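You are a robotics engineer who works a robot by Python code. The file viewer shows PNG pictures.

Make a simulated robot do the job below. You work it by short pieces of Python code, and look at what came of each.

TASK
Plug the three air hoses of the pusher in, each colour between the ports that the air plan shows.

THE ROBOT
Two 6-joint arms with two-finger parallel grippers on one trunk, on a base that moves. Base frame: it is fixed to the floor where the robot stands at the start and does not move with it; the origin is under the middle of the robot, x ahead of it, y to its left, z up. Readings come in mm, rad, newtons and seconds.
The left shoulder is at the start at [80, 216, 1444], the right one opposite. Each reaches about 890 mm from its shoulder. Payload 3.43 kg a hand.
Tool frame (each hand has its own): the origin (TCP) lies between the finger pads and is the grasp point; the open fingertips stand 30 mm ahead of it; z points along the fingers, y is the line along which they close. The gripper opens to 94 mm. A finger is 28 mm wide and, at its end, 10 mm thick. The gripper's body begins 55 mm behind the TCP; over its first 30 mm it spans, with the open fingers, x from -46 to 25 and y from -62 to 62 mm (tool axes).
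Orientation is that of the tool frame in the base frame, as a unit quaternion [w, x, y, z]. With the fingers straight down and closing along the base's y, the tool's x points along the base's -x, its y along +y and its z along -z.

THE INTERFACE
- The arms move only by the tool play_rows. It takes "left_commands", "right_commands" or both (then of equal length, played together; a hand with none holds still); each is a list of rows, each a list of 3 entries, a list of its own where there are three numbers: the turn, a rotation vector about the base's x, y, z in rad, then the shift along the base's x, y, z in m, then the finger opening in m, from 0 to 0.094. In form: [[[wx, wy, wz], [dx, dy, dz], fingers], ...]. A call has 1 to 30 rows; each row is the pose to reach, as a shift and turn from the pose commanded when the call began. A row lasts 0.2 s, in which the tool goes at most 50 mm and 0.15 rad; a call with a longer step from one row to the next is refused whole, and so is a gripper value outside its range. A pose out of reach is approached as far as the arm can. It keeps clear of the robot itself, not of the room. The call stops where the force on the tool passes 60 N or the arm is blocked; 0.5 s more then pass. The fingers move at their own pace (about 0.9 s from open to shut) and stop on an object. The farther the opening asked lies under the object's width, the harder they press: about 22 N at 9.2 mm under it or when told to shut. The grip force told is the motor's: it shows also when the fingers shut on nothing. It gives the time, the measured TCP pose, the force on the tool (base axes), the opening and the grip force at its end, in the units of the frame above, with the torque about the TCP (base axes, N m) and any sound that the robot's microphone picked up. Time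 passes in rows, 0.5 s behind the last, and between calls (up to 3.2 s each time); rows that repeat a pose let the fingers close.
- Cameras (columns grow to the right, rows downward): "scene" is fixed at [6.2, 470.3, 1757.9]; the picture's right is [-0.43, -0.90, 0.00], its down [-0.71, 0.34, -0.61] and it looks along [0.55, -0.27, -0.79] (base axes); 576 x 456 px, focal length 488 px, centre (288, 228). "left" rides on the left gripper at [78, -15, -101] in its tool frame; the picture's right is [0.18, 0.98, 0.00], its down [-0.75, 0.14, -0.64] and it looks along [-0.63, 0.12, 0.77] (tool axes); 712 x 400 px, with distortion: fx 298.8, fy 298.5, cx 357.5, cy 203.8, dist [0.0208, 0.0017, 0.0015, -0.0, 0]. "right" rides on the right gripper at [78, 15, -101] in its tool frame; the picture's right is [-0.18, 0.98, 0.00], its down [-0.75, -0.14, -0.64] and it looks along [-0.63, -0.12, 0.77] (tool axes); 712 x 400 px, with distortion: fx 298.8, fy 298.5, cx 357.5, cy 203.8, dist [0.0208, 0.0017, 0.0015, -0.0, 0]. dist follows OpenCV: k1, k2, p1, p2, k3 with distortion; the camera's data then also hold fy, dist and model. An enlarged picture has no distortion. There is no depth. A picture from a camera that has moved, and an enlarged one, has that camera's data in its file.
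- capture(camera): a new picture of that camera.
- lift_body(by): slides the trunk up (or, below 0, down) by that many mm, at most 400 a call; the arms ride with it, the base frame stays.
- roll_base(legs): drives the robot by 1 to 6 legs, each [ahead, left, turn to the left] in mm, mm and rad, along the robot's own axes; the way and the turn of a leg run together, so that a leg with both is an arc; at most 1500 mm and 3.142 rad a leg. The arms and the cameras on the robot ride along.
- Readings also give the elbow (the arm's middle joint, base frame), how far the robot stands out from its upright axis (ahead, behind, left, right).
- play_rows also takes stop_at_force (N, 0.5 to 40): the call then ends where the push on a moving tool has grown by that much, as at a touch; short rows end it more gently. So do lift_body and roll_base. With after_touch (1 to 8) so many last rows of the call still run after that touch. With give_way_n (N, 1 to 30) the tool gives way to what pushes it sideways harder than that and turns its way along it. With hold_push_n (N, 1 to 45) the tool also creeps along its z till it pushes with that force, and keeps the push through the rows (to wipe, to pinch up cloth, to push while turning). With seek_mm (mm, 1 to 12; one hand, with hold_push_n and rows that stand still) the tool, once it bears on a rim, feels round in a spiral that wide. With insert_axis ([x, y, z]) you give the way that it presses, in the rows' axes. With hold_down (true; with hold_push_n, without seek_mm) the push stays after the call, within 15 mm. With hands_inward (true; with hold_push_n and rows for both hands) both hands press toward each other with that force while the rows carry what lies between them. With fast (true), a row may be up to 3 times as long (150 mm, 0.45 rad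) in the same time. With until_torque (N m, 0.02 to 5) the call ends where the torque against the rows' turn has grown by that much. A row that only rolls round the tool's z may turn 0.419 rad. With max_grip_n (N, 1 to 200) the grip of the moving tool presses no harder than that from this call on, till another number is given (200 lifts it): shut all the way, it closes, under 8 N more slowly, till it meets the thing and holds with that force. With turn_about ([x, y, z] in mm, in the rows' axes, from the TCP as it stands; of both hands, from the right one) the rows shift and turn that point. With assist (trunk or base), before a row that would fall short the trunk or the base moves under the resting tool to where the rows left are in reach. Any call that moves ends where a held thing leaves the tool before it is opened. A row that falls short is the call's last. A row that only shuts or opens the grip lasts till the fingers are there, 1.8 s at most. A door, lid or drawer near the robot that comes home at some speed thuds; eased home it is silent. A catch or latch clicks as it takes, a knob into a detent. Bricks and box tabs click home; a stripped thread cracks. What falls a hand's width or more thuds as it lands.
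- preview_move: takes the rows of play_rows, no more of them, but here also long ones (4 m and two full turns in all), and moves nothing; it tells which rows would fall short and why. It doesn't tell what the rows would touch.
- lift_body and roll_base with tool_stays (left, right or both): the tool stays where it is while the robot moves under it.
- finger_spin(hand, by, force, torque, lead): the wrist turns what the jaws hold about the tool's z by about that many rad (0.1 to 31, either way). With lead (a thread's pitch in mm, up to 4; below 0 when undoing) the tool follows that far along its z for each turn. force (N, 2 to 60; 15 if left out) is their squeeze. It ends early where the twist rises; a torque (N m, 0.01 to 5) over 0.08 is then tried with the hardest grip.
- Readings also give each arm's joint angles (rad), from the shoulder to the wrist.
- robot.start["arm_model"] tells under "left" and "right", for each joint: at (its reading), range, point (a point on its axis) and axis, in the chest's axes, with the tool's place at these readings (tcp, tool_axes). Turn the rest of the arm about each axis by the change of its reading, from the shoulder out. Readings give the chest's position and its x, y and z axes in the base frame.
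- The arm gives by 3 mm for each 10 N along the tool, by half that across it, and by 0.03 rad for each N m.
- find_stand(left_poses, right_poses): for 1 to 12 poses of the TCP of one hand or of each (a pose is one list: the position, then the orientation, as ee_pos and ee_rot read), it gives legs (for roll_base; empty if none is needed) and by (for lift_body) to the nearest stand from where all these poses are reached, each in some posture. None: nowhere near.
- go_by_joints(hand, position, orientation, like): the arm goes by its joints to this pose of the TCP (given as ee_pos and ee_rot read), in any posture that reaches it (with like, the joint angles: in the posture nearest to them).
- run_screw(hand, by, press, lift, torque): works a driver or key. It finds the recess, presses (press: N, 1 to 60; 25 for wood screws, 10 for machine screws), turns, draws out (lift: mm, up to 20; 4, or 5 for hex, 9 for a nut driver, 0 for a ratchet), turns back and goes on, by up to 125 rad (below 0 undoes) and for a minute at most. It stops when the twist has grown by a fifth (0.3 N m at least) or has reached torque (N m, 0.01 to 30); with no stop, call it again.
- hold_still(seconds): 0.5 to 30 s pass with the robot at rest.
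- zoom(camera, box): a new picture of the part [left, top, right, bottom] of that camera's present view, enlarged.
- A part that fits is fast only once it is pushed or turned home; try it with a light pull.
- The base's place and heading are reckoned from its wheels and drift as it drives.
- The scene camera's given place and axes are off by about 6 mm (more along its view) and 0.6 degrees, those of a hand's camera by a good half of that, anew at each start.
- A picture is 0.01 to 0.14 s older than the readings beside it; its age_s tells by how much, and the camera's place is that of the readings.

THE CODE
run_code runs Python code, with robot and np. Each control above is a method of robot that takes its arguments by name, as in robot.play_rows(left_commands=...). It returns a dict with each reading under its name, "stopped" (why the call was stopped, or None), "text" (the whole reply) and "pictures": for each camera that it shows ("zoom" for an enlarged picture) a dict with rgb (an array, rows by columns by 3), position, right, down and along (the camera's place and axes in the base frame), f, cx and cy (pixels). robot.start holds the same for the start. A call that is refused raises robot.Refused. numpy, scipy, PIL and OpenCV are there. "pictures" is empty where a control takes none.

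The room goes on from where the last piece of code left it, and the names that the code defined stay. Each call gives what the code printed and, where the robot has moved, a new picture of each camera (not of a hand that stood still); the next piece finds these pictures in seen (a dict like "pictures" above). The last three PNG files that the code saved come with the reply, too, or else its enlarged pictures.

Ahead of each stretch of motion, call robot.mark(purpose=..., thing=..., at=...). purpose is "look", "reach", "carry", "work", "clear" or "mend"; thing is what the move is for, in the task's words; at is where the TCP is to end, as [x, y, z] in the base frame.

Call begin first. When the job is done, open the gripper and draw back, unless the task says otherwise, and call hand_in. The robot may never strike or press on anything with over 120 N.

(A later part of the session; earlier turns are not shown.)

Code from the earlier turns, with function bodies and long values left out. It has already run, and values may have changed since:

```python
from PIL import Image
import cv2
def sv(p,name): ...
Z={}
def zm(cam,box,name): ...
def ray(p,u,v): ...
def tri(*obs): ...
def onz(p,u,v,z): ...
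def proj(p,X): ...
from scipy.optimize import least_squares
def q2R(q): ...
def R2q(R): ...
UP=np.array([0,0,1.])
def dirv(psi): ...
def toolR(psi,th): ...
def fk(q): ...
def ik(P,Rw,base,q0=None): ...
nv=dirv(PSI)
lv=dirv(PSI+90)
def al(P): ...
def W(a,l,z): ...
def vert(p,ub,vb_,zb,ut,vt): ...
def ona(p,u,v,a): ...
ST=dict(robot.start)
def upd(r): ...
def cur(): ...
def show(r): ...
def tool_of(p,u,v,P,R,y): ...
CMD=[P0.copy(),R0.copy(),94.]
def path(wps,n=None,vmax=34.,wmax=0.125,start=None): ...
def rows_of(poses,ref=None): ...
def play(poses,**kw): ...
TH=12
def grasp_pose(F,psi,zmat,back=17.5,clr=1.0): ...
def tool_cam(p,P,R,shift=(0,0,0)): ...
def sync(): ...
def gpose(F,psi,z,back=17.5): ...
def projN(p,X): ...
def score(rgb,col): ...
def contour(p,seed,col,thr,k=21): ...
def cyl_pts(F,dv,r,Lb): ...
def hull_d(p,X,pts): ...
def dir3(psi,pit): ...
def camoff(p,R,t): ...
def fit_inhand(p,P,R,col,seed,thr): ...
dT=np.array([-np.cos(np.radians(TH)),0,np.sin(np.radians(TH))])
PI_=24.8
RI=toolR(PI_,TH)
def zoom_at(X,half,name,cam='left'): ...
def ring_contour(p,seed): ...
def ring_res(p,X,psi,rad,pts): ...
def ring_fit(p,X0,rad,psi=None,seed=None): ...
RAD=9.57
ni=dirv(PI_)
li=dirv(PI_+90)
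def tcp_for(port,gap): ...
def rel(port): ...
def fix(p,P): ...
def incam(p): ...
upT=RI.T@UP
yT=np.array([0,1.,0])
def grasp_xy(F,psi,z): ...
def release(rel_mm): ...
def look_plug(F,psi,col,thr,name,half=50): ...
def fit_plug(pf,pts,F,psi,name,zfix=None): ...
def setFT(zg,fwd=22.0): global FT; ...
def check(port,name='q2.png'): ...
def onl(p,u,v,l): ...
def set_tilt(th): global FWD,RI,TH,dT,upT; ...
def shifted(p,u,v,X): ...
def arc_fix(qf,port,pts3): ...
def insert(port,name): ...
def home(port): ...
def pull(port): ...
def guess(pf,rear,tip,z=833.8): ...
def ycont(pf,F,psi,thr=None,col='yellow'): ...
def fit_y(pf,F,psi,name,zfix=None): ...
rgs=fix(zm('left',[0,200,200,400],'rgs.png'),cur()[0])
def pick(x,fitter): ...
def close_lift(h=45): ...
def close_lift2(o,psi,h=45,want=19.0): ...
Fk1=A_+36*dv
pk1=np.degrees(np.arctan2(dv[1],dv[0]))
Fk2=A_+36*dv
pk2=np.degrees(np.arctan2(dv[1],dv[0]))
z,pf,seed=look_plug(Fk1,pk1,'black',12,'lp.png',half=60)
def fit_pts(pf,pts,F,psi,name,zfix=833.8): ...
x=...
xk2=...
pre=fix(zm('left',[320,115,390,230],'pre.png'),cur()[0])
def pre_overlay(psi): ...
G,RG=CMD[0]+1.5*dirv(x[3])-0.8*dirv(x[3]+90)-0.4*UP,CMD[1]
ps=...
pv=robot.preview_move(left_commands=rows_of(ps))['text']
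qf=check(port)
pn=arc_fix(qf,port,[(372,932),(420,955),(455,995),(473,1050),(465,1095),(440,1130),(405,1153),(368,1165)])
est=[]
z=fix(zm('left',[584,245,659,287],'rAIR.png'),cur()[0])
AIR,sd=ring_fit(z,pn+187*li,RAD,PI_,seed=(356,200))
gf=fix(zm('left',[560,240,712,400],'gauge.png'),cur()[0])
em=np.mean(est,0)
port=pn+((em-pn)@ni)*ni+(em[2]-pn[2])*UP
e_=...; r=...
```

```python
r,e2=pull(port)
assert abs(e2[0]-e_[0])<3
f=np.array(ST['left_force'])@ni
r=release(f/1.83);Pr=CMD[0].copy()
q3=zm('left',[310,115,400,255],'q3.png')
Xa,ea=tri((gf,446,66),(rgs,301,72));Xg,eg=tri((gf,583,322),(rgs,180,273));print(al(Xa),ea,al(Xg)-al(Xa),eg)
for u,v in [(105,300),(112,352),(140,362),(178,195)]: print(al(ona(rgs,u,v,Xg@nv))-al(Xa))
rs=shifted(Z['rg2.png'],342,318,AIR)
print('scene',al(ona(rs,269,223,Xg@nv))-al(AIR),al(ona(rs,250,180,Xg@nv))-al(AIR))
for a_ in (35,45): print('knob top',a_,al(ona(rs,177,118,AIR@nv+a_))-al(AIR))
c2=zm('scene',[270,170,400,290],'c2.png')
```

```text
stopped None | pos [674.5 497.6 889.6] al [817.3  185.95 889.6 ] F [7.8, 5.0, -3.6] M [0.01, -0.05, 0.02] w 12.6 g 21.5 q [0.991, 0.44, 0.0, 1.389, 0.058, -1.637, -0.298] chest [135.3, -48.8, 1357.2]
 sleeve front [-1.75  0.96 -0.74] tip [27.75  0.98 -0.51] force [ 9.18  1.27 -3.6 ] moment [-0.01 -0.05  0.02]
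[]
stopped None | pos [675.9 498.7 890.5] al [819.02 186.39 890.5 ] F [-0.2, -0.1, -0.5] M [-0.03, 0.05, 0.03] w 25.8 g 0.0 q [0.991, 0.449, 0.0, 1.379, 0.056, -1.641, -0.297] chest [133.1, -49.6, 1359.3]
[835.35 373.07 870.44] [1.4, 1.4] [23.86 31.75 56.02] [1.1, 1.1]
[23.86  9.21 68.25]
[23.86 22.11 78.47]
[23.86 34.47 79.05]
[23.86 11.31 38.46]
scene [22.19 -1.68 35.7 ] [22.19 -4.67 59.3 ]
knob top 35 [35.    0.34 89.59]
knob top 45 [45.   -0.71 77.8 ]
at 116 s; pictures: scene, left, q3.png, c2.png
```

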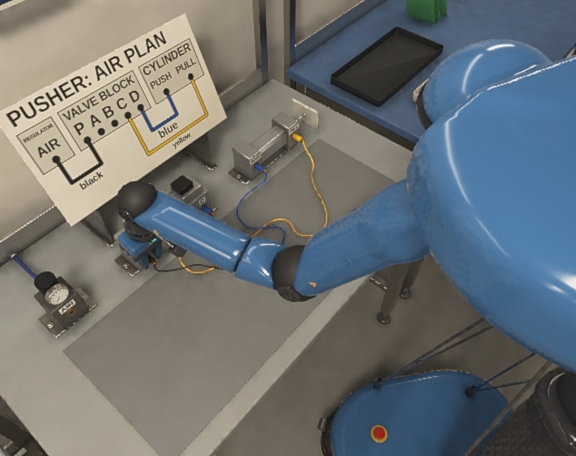

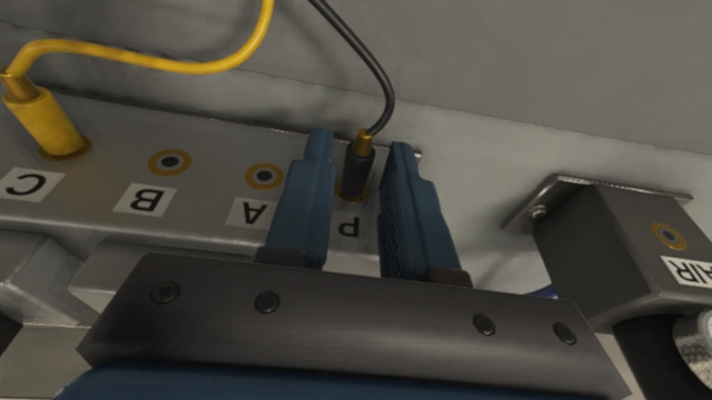

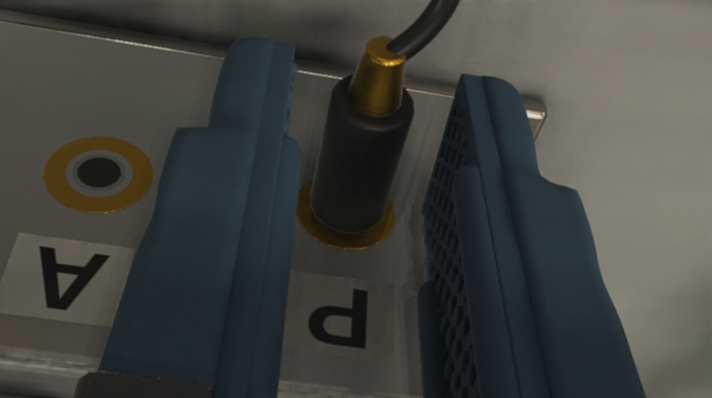

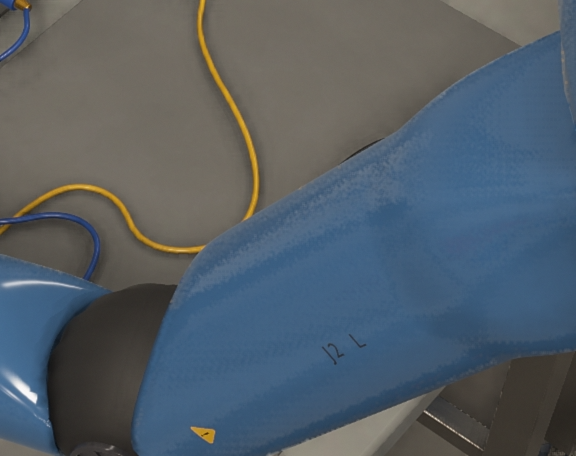

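```python
X=onl(gf,583,322,AIR@lv);print('gauge centre',al(X)-al(AIR))
X=onl(rgs,180,273,Xa@lv);print('gauge centre',al(X)-al(Xa))
X,e3=tri((rs,269,223),(gf,583,322));print('gauge centre',al(X)-al(AIR),e3)
print('body top front corners',al(ona(rs,222,322,AIR@nv))-al(AIR),al(ona(rs,378,196,AIR@nv))-al(AIR))
zt_=ona(rs,222,322,AIR@nv)[2]
print('body top back corners',al(onz(rs,113,218,zt_))-al(AIR),al(onz(rs,275,99,zt_))-al(AIR))
for a_ in (30,35,40): print('knob',a_,[al(ona(rs,u,v,AIR@nv+a_))-al(AIR) for u,v in[(177,118),(118,150),(237,90)]])
set_tilt(12.5)
H,RG=grasp_xy(xk2[:3],xk2[3],890)
ps=path([(Pr+32*UP-5*ni,toolR(PI_,11),26.),(W(690,-10,922),toolR(-10,TH),26.),(H,RG,26.)],vmax=38)
pv=robot.preview_move(left_commands=rows_of(ps))['text'];print(len(ps),pv)
assert 'every row' in pv
robot.mark(purpose='reach',thing='black hose, second plug',at=[float(H[0]),float(H[1]),854.])
r=play(ps);sync()
z,pf,seed=look_plug(xk2[:3],xk2[3],'black',12,'lp.png',half=60)
```

```text
gauge centre [ 1.59  0.   63.83]
gauge centre [ 2.9   0.   62.48]
gauge centre [ 1.29  0.44 63.43] [0.6, 0.6]
body top front corners [ 0.   28.94 38.45] [ -0.   -30.35  40.69]
body top back corners [60.36 30.81 38.45] [ 60.01 -29.95  38.45]
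knob 30 [array([30.  ,  0.87, 95.48]), array([30.  , 19.57, 99.68]), array([ 30.  , -17.91,  89.32])]
knob 35 [array([35.  ,  0.34, 89.59]), array([35.  , 19.19, 93.82]), array([ 35.  , -18.57,  83.38])]
knob 40 [array([40.  , -0.19, 83.69]), array([40.  , 18.8 , 87.96]), array([ 40.  , -19.24,  77.45])]
19 every row is in reach
stopped None | pos [639.7 -46.9 892.8] al [ 567.42 -299.08  892.8 ] F [-0.5, -1.0, -0.6] M [0.01, 0.01, -0.03] w 25.8 g 0.1 q [-0.14, 0.112, 0.0, 1.861, 0.141, -1.803, -0.656] chest [133.1, -50.0, 1359.3]
seed [370.76 161.45]
at 120 s; pictures: scene, left, lp.png
```

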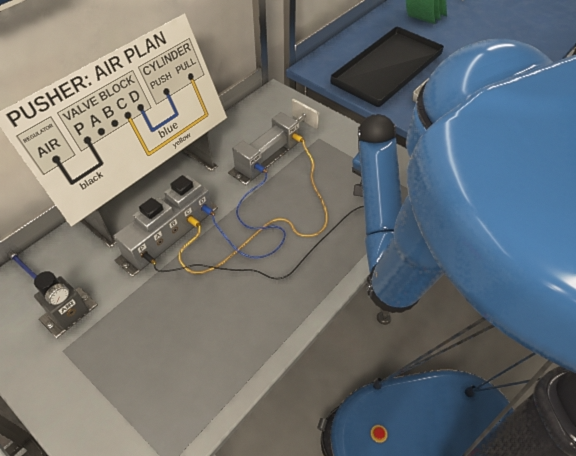

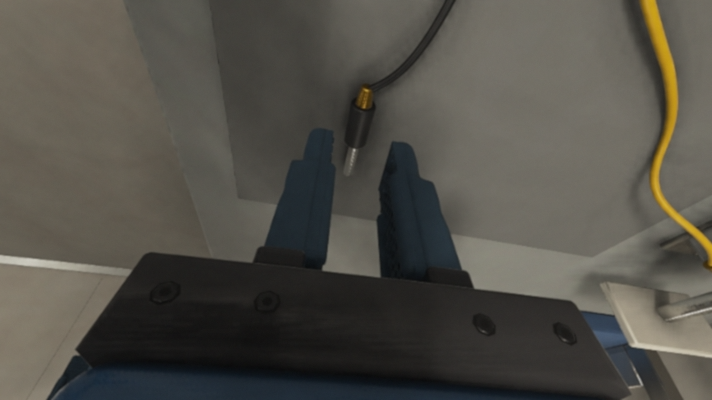

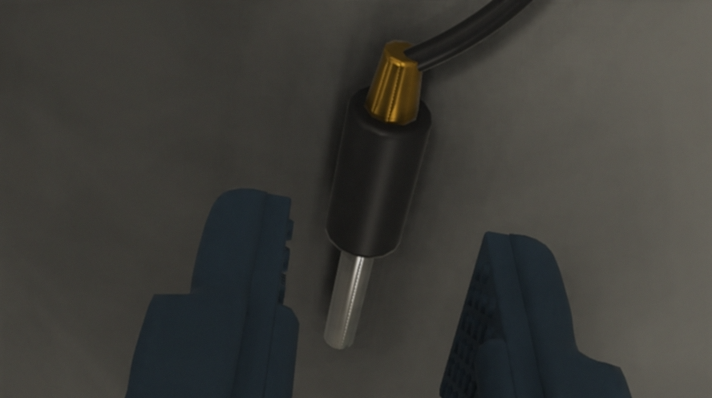

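```python
gr=Z['gr.png'];Pq=np.array([463.4,482.2,885.8]);Rq=toolR(124.73,4)
# local correction of the scene camera by the yellow plug's stem tip (true height: plug axis about 829)
ytip=np.array([521.4,560.6,829.5])+29*dirv(109.6)
for nme,g_ in [('by plug',shifted(gr,68,371,ytip))]:
    ct=tool_cam(g_,Pq,Rq)
    def onx(u,v,xx):
        o,d_=ray(ct,u,v);return o+d_*(xx-o[0])/d_[0]
    def ony(u,v,yy):
        o,d_=ray(ct,u,v);return o+d_*(yy-o[1])/d_[1]
    print('box front face',[onx(u,v,-46) for u,v in[(177,262),(243,299),(192,305),(252,343)]])
    print('rail front face',[onx(u,v,-25) for u,v in[(157,213),(343,319),(347,344)]])
    print('finger',[onx(u,v,-14) for u,v in[(335,394),(268,354)]])
Image.fromarray(np.clip((gr['rgb'][190:420,130:420]/255.)**0.6*255,0,255).astype(np.uint8)).resize((1160,920),Image.BICUBIC).save('grb.png')
print('gauge rim',[al(ona(rs,u,v,AIR@nv+1.5))-al(AIR) for u,v in[(245,183),(207,252),(326,192),(290,250)]])
print('gauge rim hand',[al(ona(rgs,u,v,Xa@nv+2.5))-al(Xa) for u,v in[(103,300),(112,352),(140,362),(178,195)]])
```

```text
box front face [array([-46.  , -12.73, -95.77]), array([-46.  ,  18.98, -96.32]), array([-46.  , -12.18, -63.51]), array([-46.  ,  16.73, -60.2 ])]
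rail front face [array([-25.  , -44.69, -75.02]), array([-25.  ,  46.62, -73.92]), array([-25.  ,  45.68, -53.22])]
finger [array([-14.  ,  19.16,  33.33]), array([-14.  , -16.53,  31.88])]
gauge rim [array([ 1.5 , -0.63, 85.39]), array([ 1.5 , 19.8 , 69.52]), array([  1.5 , -18.31,  57.12]), array([ 1.5 ,  0.34, 44.56])]
gauge rim hand [array([  2.5 , -18.95,  73.4 ]), array([ 2.5 , -7.36, 82.04]), array([ 2.5 ,  3.23, 82.53]), array([  2.5 , -16.61,  47.76])]
at 120 s; pictures: grb.png
```

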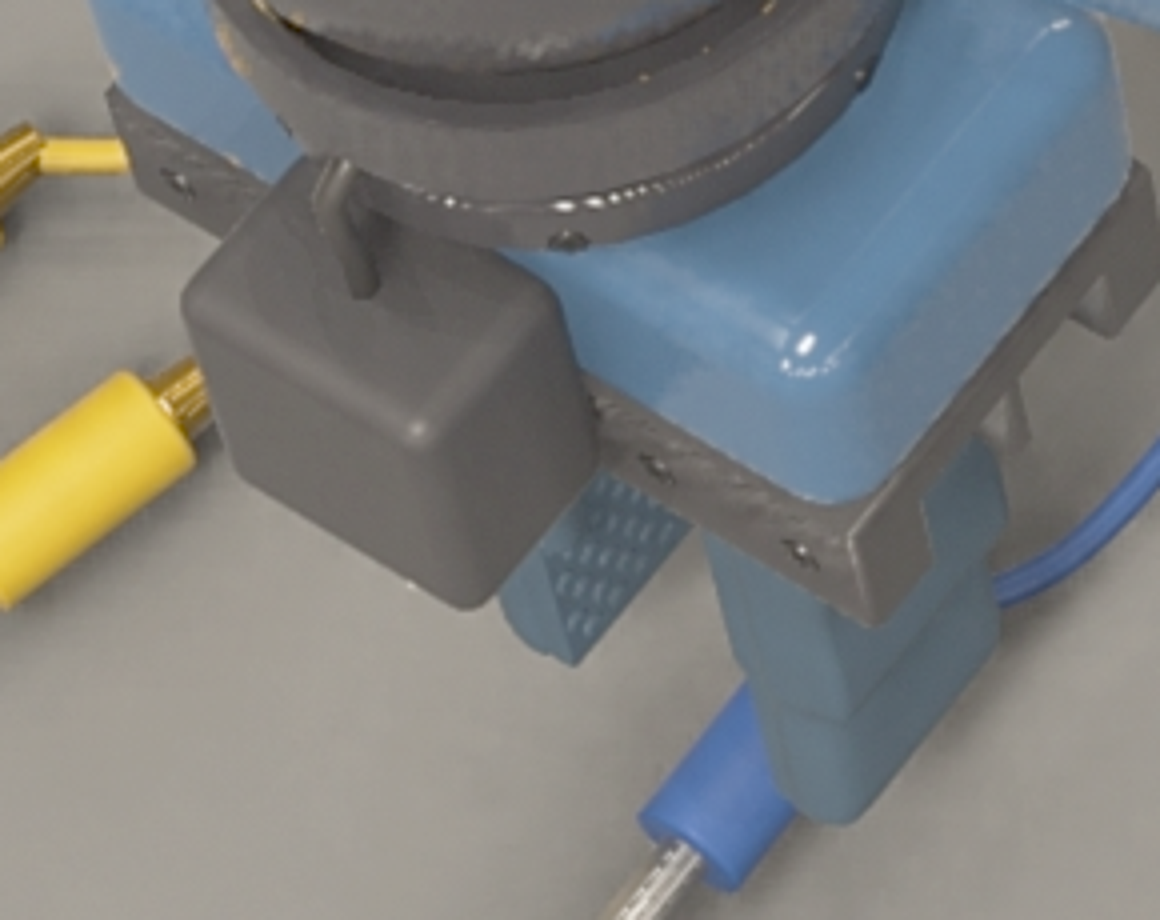

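```python
x=fit_pts(pf,[(348,105),(337,165),(326,226),(334,246),(358,257),(385,256),(398,244),(409,205),(421,160),(432,122),(355,93),(427,105)],xk2[:3],xk2[3],'lpo.png')
print(guess(pf,(391,110),(339,340)))
FWD=19.4
G,RG=grasp_xy(x[:3],x[3],855.5)
r=play(path([(G,RG,24.)],n=5))
if r['left_force'][2]<1.2:
    r=play([(G-k*UP,RG,24.) for k in (1,2,3,4)],stop_at_force=1.5)
pre=fix(zm('left',[320,115,390,230],'pre.png'),cur()[0])
im=np.clip((pre['rgb']/255.)**0.6*255,0,255).astype(np.uint8)
Ft=19.5*dT-20.5*upT
for q in projN(incam(pre),np.r_[cyl_pts(Ft,dT,7,25.4),cyl_pts(Ft+28*dT,dT,2.8,0.1)]): cv2.circle(im,tuple(np.round(q).astype(int)),0,(255,0,0),-1)
Image.fromarray(im).save('preo.png')
```

```text
fit [649.05 -65.44 833.8  -62.82] 7.0064722848125625 res [-0.09 -0.6  -1.04  1.41  0.82  0.71 -0.63 -0.63 -0.91  0.    0.44  1.83]
len 55.08688794406713
(array([649.02, -65.04, 833.8 ]), np.float64(-62.52045948205394))
stopped None | pos [639.8 -46.8 854.6] al [ 567.55 -299.03  854.6 ] F [-0.4, 1.3, 0.9] M [0.05, 0.07, -0.02] w 23.6 g 0.3 q [-0.14, 0.087, 0.0, 1.768, 0.141, -1.681, -0.672] chest [132.7, -49.7, 1359.3]
stopped stopped in row 2 (left hand): the force on the tool changed by as much as was asked; the commanded pose now lies on the row's line, as far along as the tool got | pos [639.9 -46.9 854.6] al [ 567.6  -299.16  854.6 ] F [-0.1, 0.1, 0.9] M [0.02, -0.01, -0.02] w 23.5 g 0.1 q [-0.14, 0.087, 0.0, 1.768, 0.141, -1.681, -0.672] chest [132.8, -49.8, 1359.3]
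at 123 s; pictures: scene, left, lpo.png, pre.png, preo.png
```

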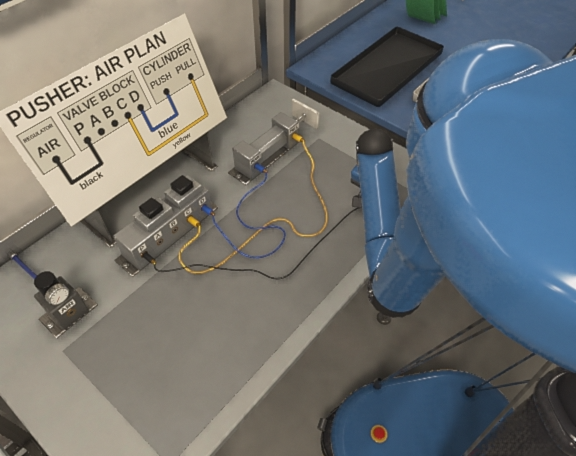

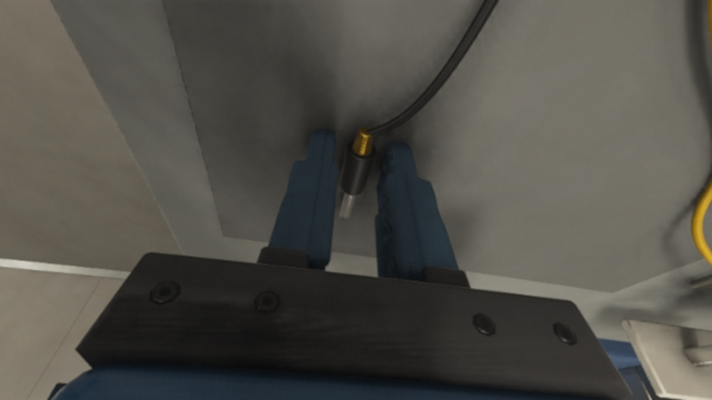

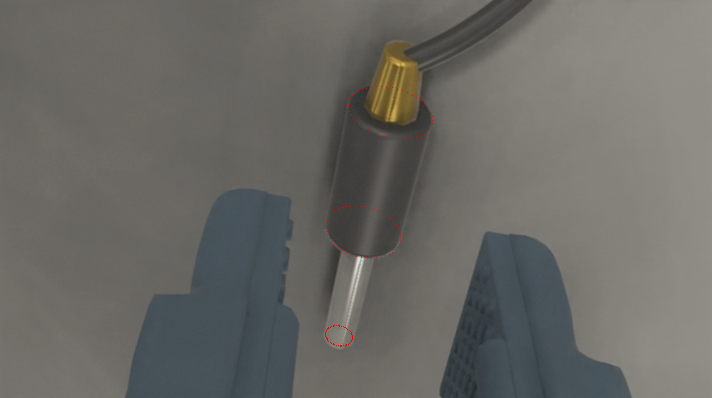

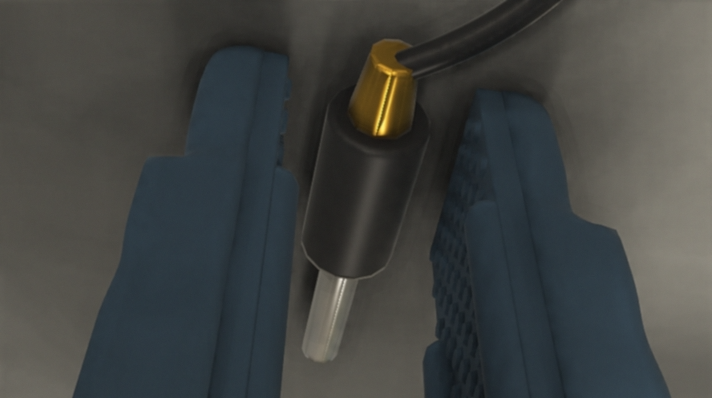

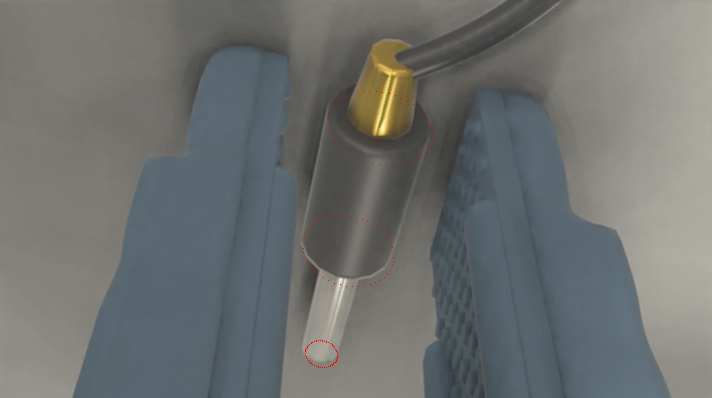

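```python
G,RG=CMD[0]-1.3*dirv(x[3]),CMD[1]
r=play([(G,RG,19.),(G,RG,0.),(G,RG,0.)])
assert 11<r['left_width']<15
FT=21.3*dT-22.3*upT-0.3*yT
port=W(837.0,375.8,868.6)
robot.mark(purpose='carry',thing='black hose, second plug, to the AIR port',at=[float(v) for v in tcp_for(port,38)])
r=play(path([(G+45*UP,RG,0.)],n=5));sync()
g1=zm('left',[325,120,385,245],'g1.png')
assert r['left_width']>11
ps=path([(W(580,-90,900),toolR(-35,TH),0.),(W(590,170,902),toolR(0,TH),0.),(W(670,355,905),toolR(22,TH),0.),(tcp_for(port,58)+9*UP-2*li,RI,0.),(tcp_for(port,40)-2*li+1*UP,RI,0.)],vmax=35,wmax=0.115)
pv=robot.preview_move(left_commands=rows_of(ps))['text'];print(len(ps),pv)
assert 'every row' in pv
r=play(ps);rel(port)
qf=check(port)
```

```text
stopped None | pos [638.5 -46.9 853.3] al [ 566.32 -298.6   853.3 ] F [-0.5, -0.3, 0.8] M [-0.06, 0.01, 0.0] w 12.8 g 22.0 q [-0.138, 0.086, 0.0, 1.772, 0.143, -1.682, -0.675] chest [132.8, -50.0, 1359.3]
stopped None | pos [639.6 -45.6 899.5] al [ 567.85 -297.85  899.5 ] F [-0.4, 0.7, 0.6] M [0.02, 0.0, 0.02] w 12.8 g 21.6 q [-0.136, 0.115, 0.0, 1.88, 0.147, -1.819, -0.656] chest [133.0, -49.9, 1359.3]
26 left hand would fall short: row 11, 12, 13, 14, 15, 16, 17, 18 (row 11: the arm would meet the robot's body; short by 22.0 mm and 0.052 rad; another posture of the arm reaches the last pose; with assist the robot looks for a place from which the rows are in reach)
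Traceback (most recent call last):
  File "code59", line 13, in <module>
    assert 'every row' in pv
           ^^^^^^^^^^^^^^^^^
AssertionError
at 125 s; pictures: scene, left, g1.png
```

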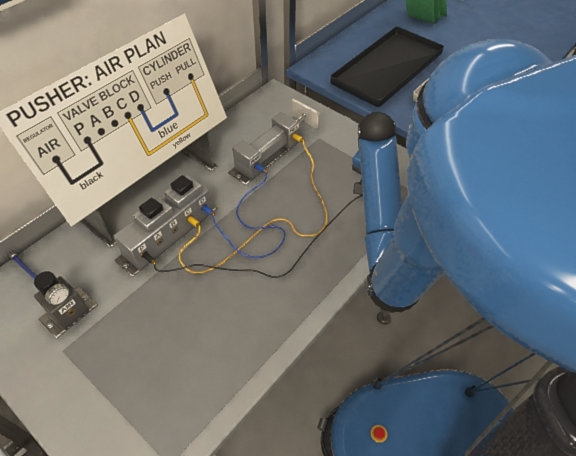

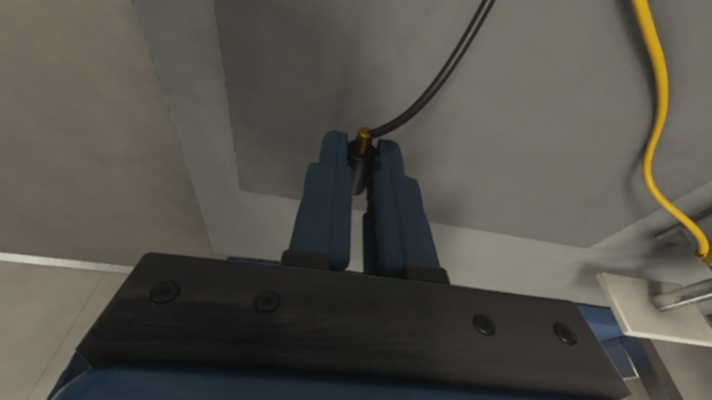

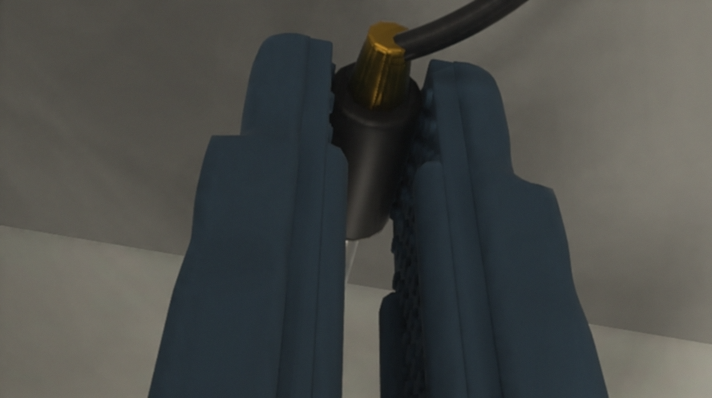

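```python
FT=20.5*dT-22.3*upT-0.3*yT
ps=path([(W(620,-110,903),toolR(-38,TH),0.),(W(635,130,905),toolR(-5,TH),0.),(W(690,350,905),toolR(22,TH),0.),(tcp_for(port,58)+9*UP-2*li,RI,0.),(tcp_for(port,40)-2*li+1*UP,RI,0.)],vmax=34,wmax=0.115)
pv=robot.preview_move(left_commands=rows_of(ps))['text'];print(len(ps),pv)
assert 'every row' in pv
r=play(ps);rel(port)
qf=check(port)
```

```text
26 every row is in reach
stopped None | pos [561.4 652.5 891.9] al [775.67 373.17 891.9 ] F [0.1, -0.3, -0.2] M [-0.02, -0.01, 0.0] w 12.8 g 21.7 q [1.344, 0.611, 0.0, 1.108, 0.136, -1.548, -0.656] chest [133.1, -49.8, 1359.3]
 sleeve front [-40.85  -1.8    1.02] tip [-11.35  -1.96   1.04] force [-0.04 -0.31 -0.2 ] moment [-0.02 -0.    0.  ]
at 131 s; pictures: scene, left, q2.png, chk.png
```

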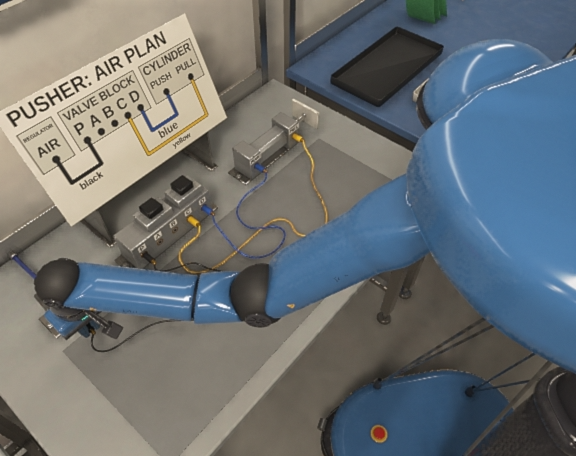

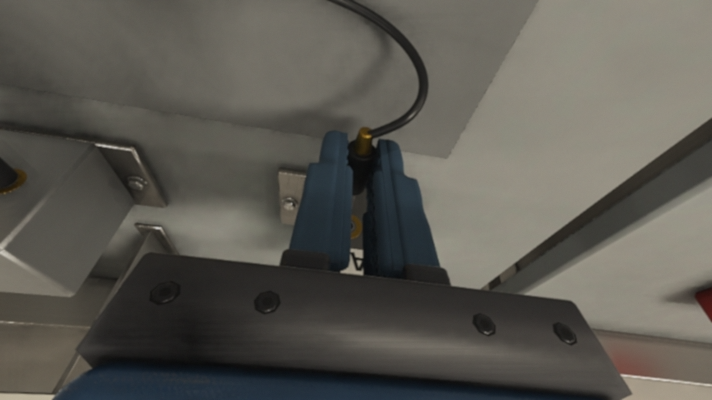

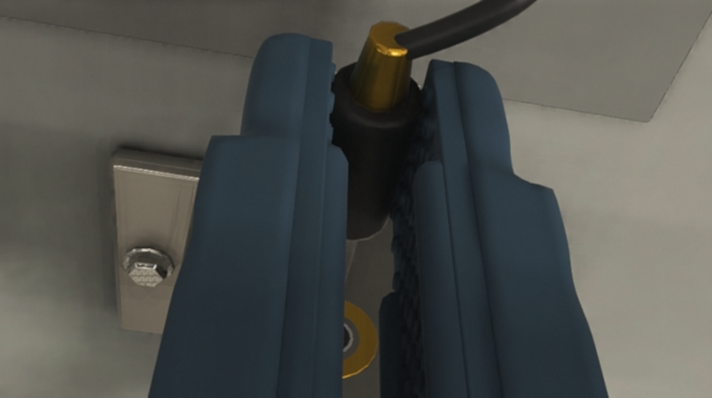

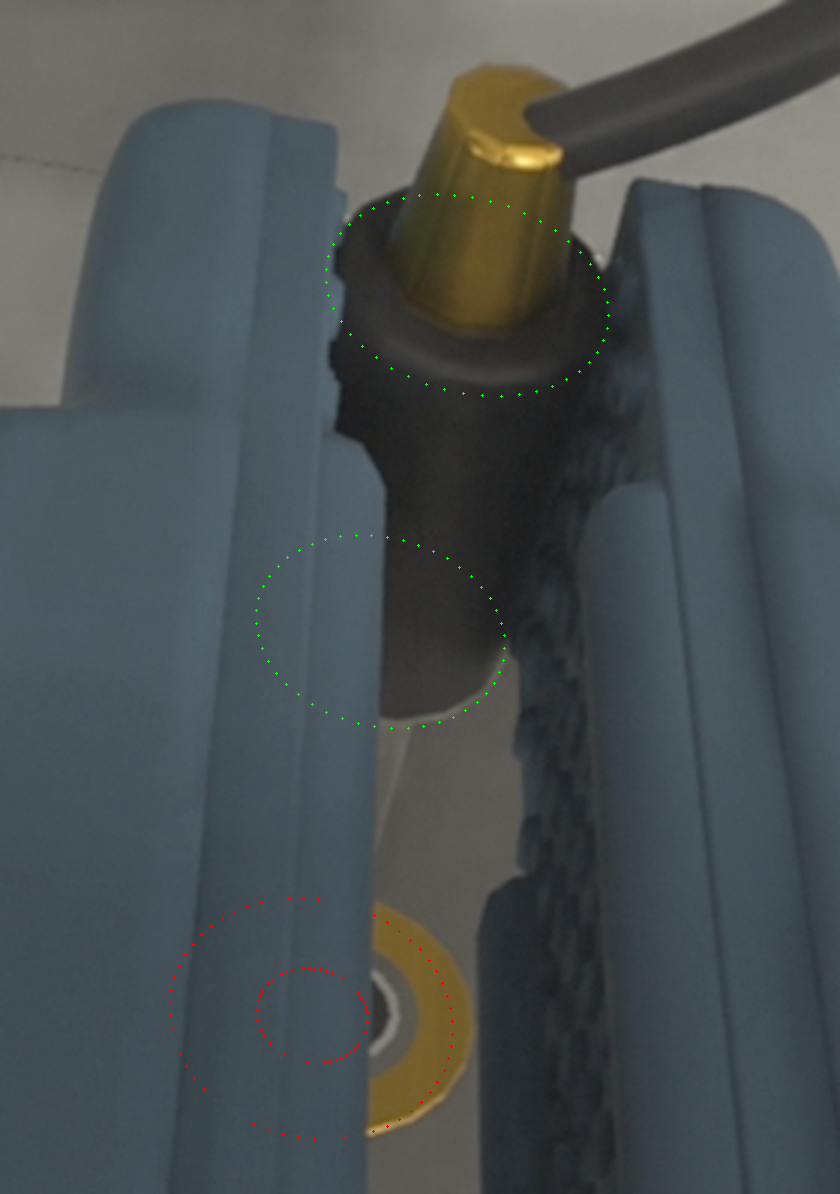

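```python
FT=20.0*dT-22.3*upT-0.3*yT
port=arc_fix(qf,port,[(374,899),(420,920),(455,958),(474,1015),(466,1065),(443,1100),(405,1125),(368,1136)]);print(al(port))
port=port+0.5*UP
r,e_=insert(port,'black plug into the AIR port')
if e_[0]>-25:
    r,e_=home(port)
q2=zm('left',[325,120,385,245],'q2.png')
s2=zm('scene',[10,250,130,360],'s2.png')
```

```text
ring offset [ 1.68 -0.69] [ 0.15  0.24  0.01 -0.19 -0.15  0.02  0.13  0.27]
[836.96 377.48 867.91]
 sleeve front [-41.35  -3.48   1.21] tip [-11.85  -3.64   1.23] force [-0.04 -0.31 -0.2 ] moment [-0.02 -0.    0.  ]
stopped None | pos [578.  662.4 891. ] al [794.85 375.6  891.  ] F [-0.5, -0.2, 1.1] M [-0.02, -0.01, -0.03] w 12.8 g 22.0 q [1.326, 0.675, 0.0, 0.988, 0.133, -1.489, -0.639] chest [132.9, -49.9, 1359.3]
 sleeve front [-22.1   -1.42   0.33] tip [ 7.4 -1.4  0.4] force [-0.54  0.03  1.1 ] moment [-0.02 -0.   -0.03]
 sleeve front [-22.1   -1.42   0.33] tip [ 7.4 -1.4  0.4] force [-0.54  0.03  1.1 ] moment [-0.02 -0.   -0.03]
stopped None | pos [598.4 671.8 892.3] al [817.31 376.04 892.3 ] F [-15.3, -10.9, 2.0] M [-0.13, 0.21, -0.05] w 12.8 g 22.4 q [1.3, 0.78, 0.0, 0.792, 0.126, -1.414, -0.625] chest [129.2, -52.6, 1357.4]
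 sleeve front [-0.03 -1.56  1.28] tip [29.46 -1.52  0.83] force [-18.46  -3.48   2.  ] moment [-0.03  0.25 -0.05]
['heard: snap']
at 135 s; pictures: scene, left, q2.png, s2.png
```

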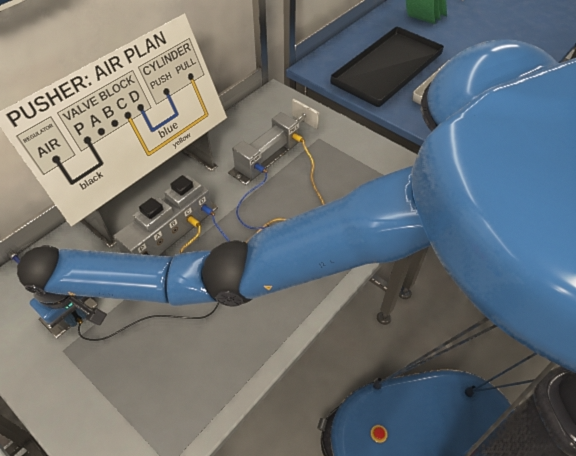

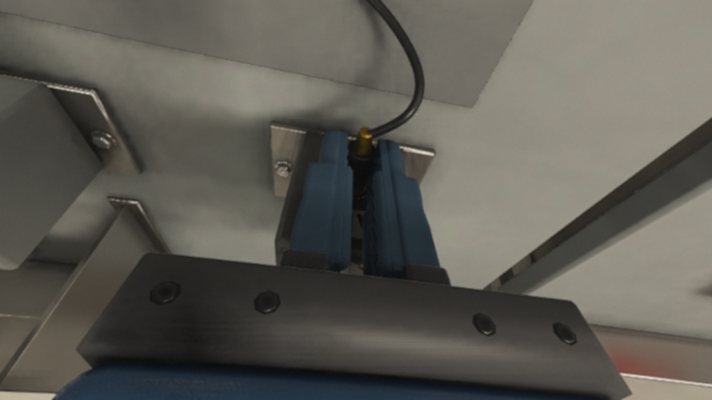

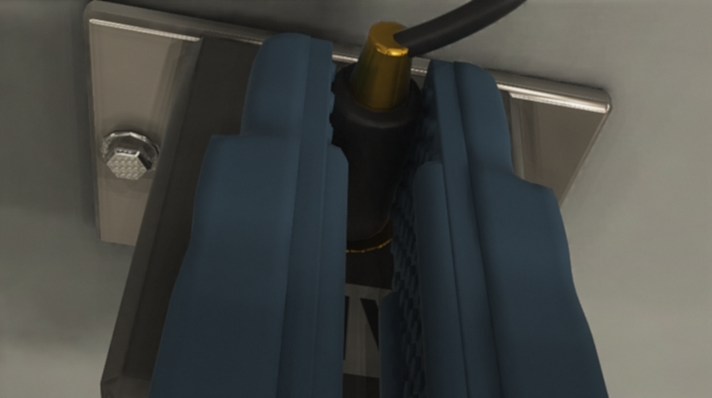

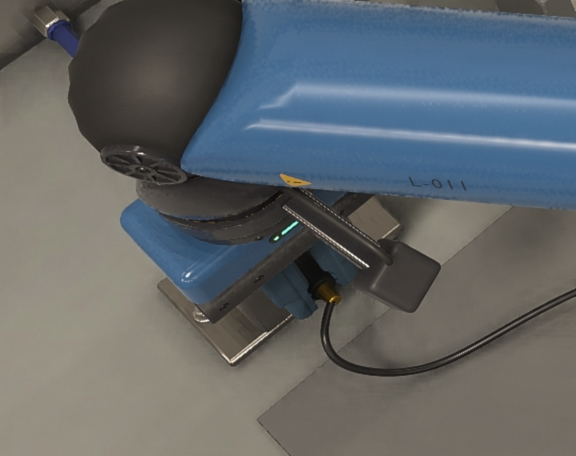

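```python
r,e2=pull(port)
assert abs(e2[0]-e_[0])<3
f=np.array(ST['left_force'])@ni
r=release(f/1.83);Pr=CMD[0].copy()
q3=zm('left',[310,115,400,255],'q3.png')
E=W(620,430,965)
ps=path([(Pr+33*UP-8*ni,RI,26.),(W(730,395,945),toolR(PI_,18),60.),(E,toolR(PI_,25),94.)],vmax=30)
pv=robot.preview_move(left_commands=rows_of(ps))['text'];print(len(ps),pv)
assert 'every row' in pv
robot.mark(purpose='clear',thing='plugged air hoses',at=[float(v) for v in E])
r=play(ps)
zm('scene',[20,170,240,350],'e1.png');zm('scene',[170,100,350,280],'e2.png')
```

```text
stopped None | pos [597.  672.  890.3] al [816.1  376.79 890.3 ] F [4.9, 2.4, -1.8] M [0.04, -0.07, 0.03] w 12.8 g 21.7 q [1.307, 0.733, 0.0, 0.885, 0.131, -1.438, -0.627] chest [134.7, -48.1, 1359.4]
 sleeve front [-0.8  -0.58 -0.35] tip [28.7  -0.55 -0.26] force [ 5.45  0.12 -1.8 ] moment [ 0.01 -0.08  0.03]
[]
stopped None | pos [595.7 671.2 890.9] al [814.59 376.57 890.9 ] F [-0.4, 0.3, -0.1] M [0.01, -0.01, -0.03] w 25.6 g 0.0 q [1.307, 0.737, 0.0, 0.878, 0.131, -1.435, -0.627] chest [132.5, -49.7, 1357.9]
11 every row is in reach
stopped None | pos [396.2 642.2 964.9] al [620.17 429.87 964.9 ] F [0.5, -0.4, 0.3] M [-0.02, -0.03, -0.01] w 91.6 g 0.0 q [1.705, 0.389, 0.0, 1.663, 0.372, -1.794, -0.885] chest [132.4, -49.9, 1357.9]
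at 139 s; pictures: scene, left, q3.png, e1.png, e2.png
```

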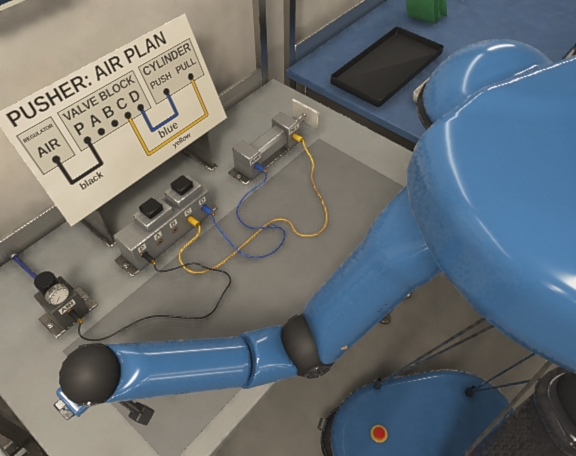

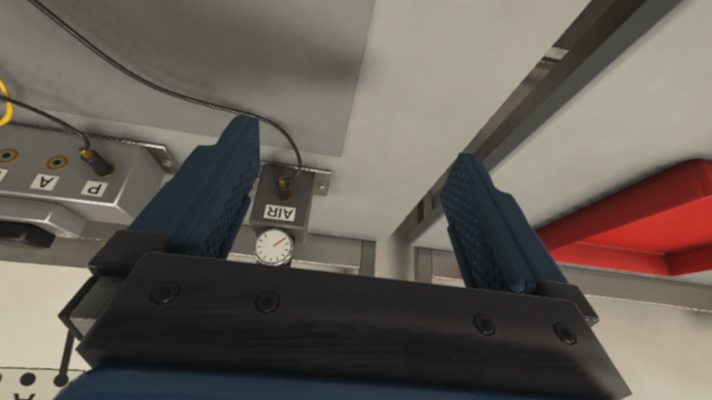

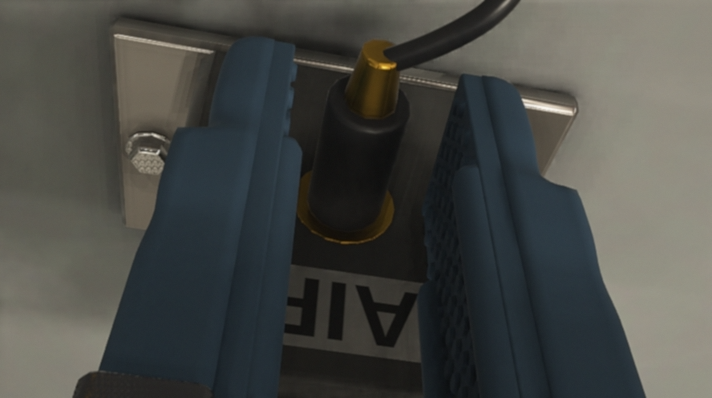

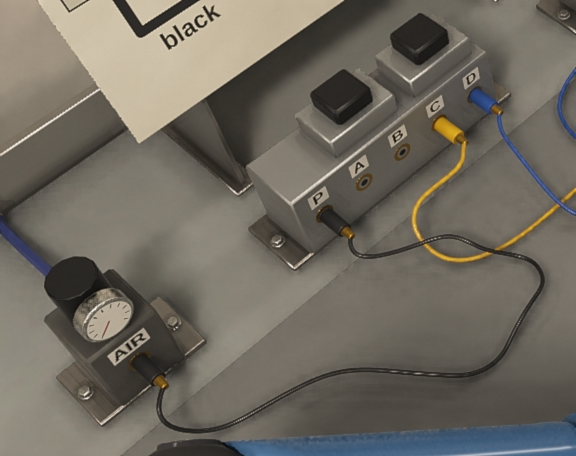

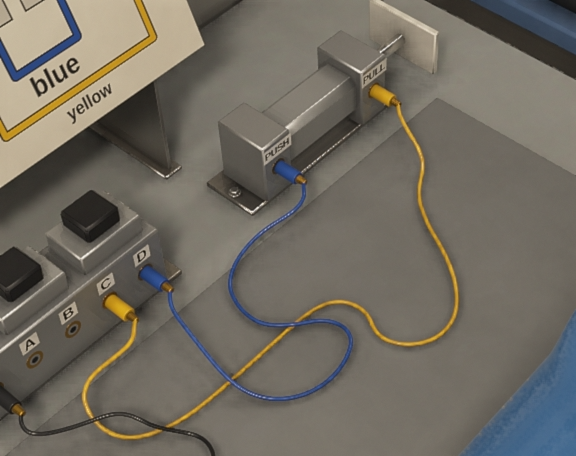

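Request:
hand_in()

```text
Handed in.
```

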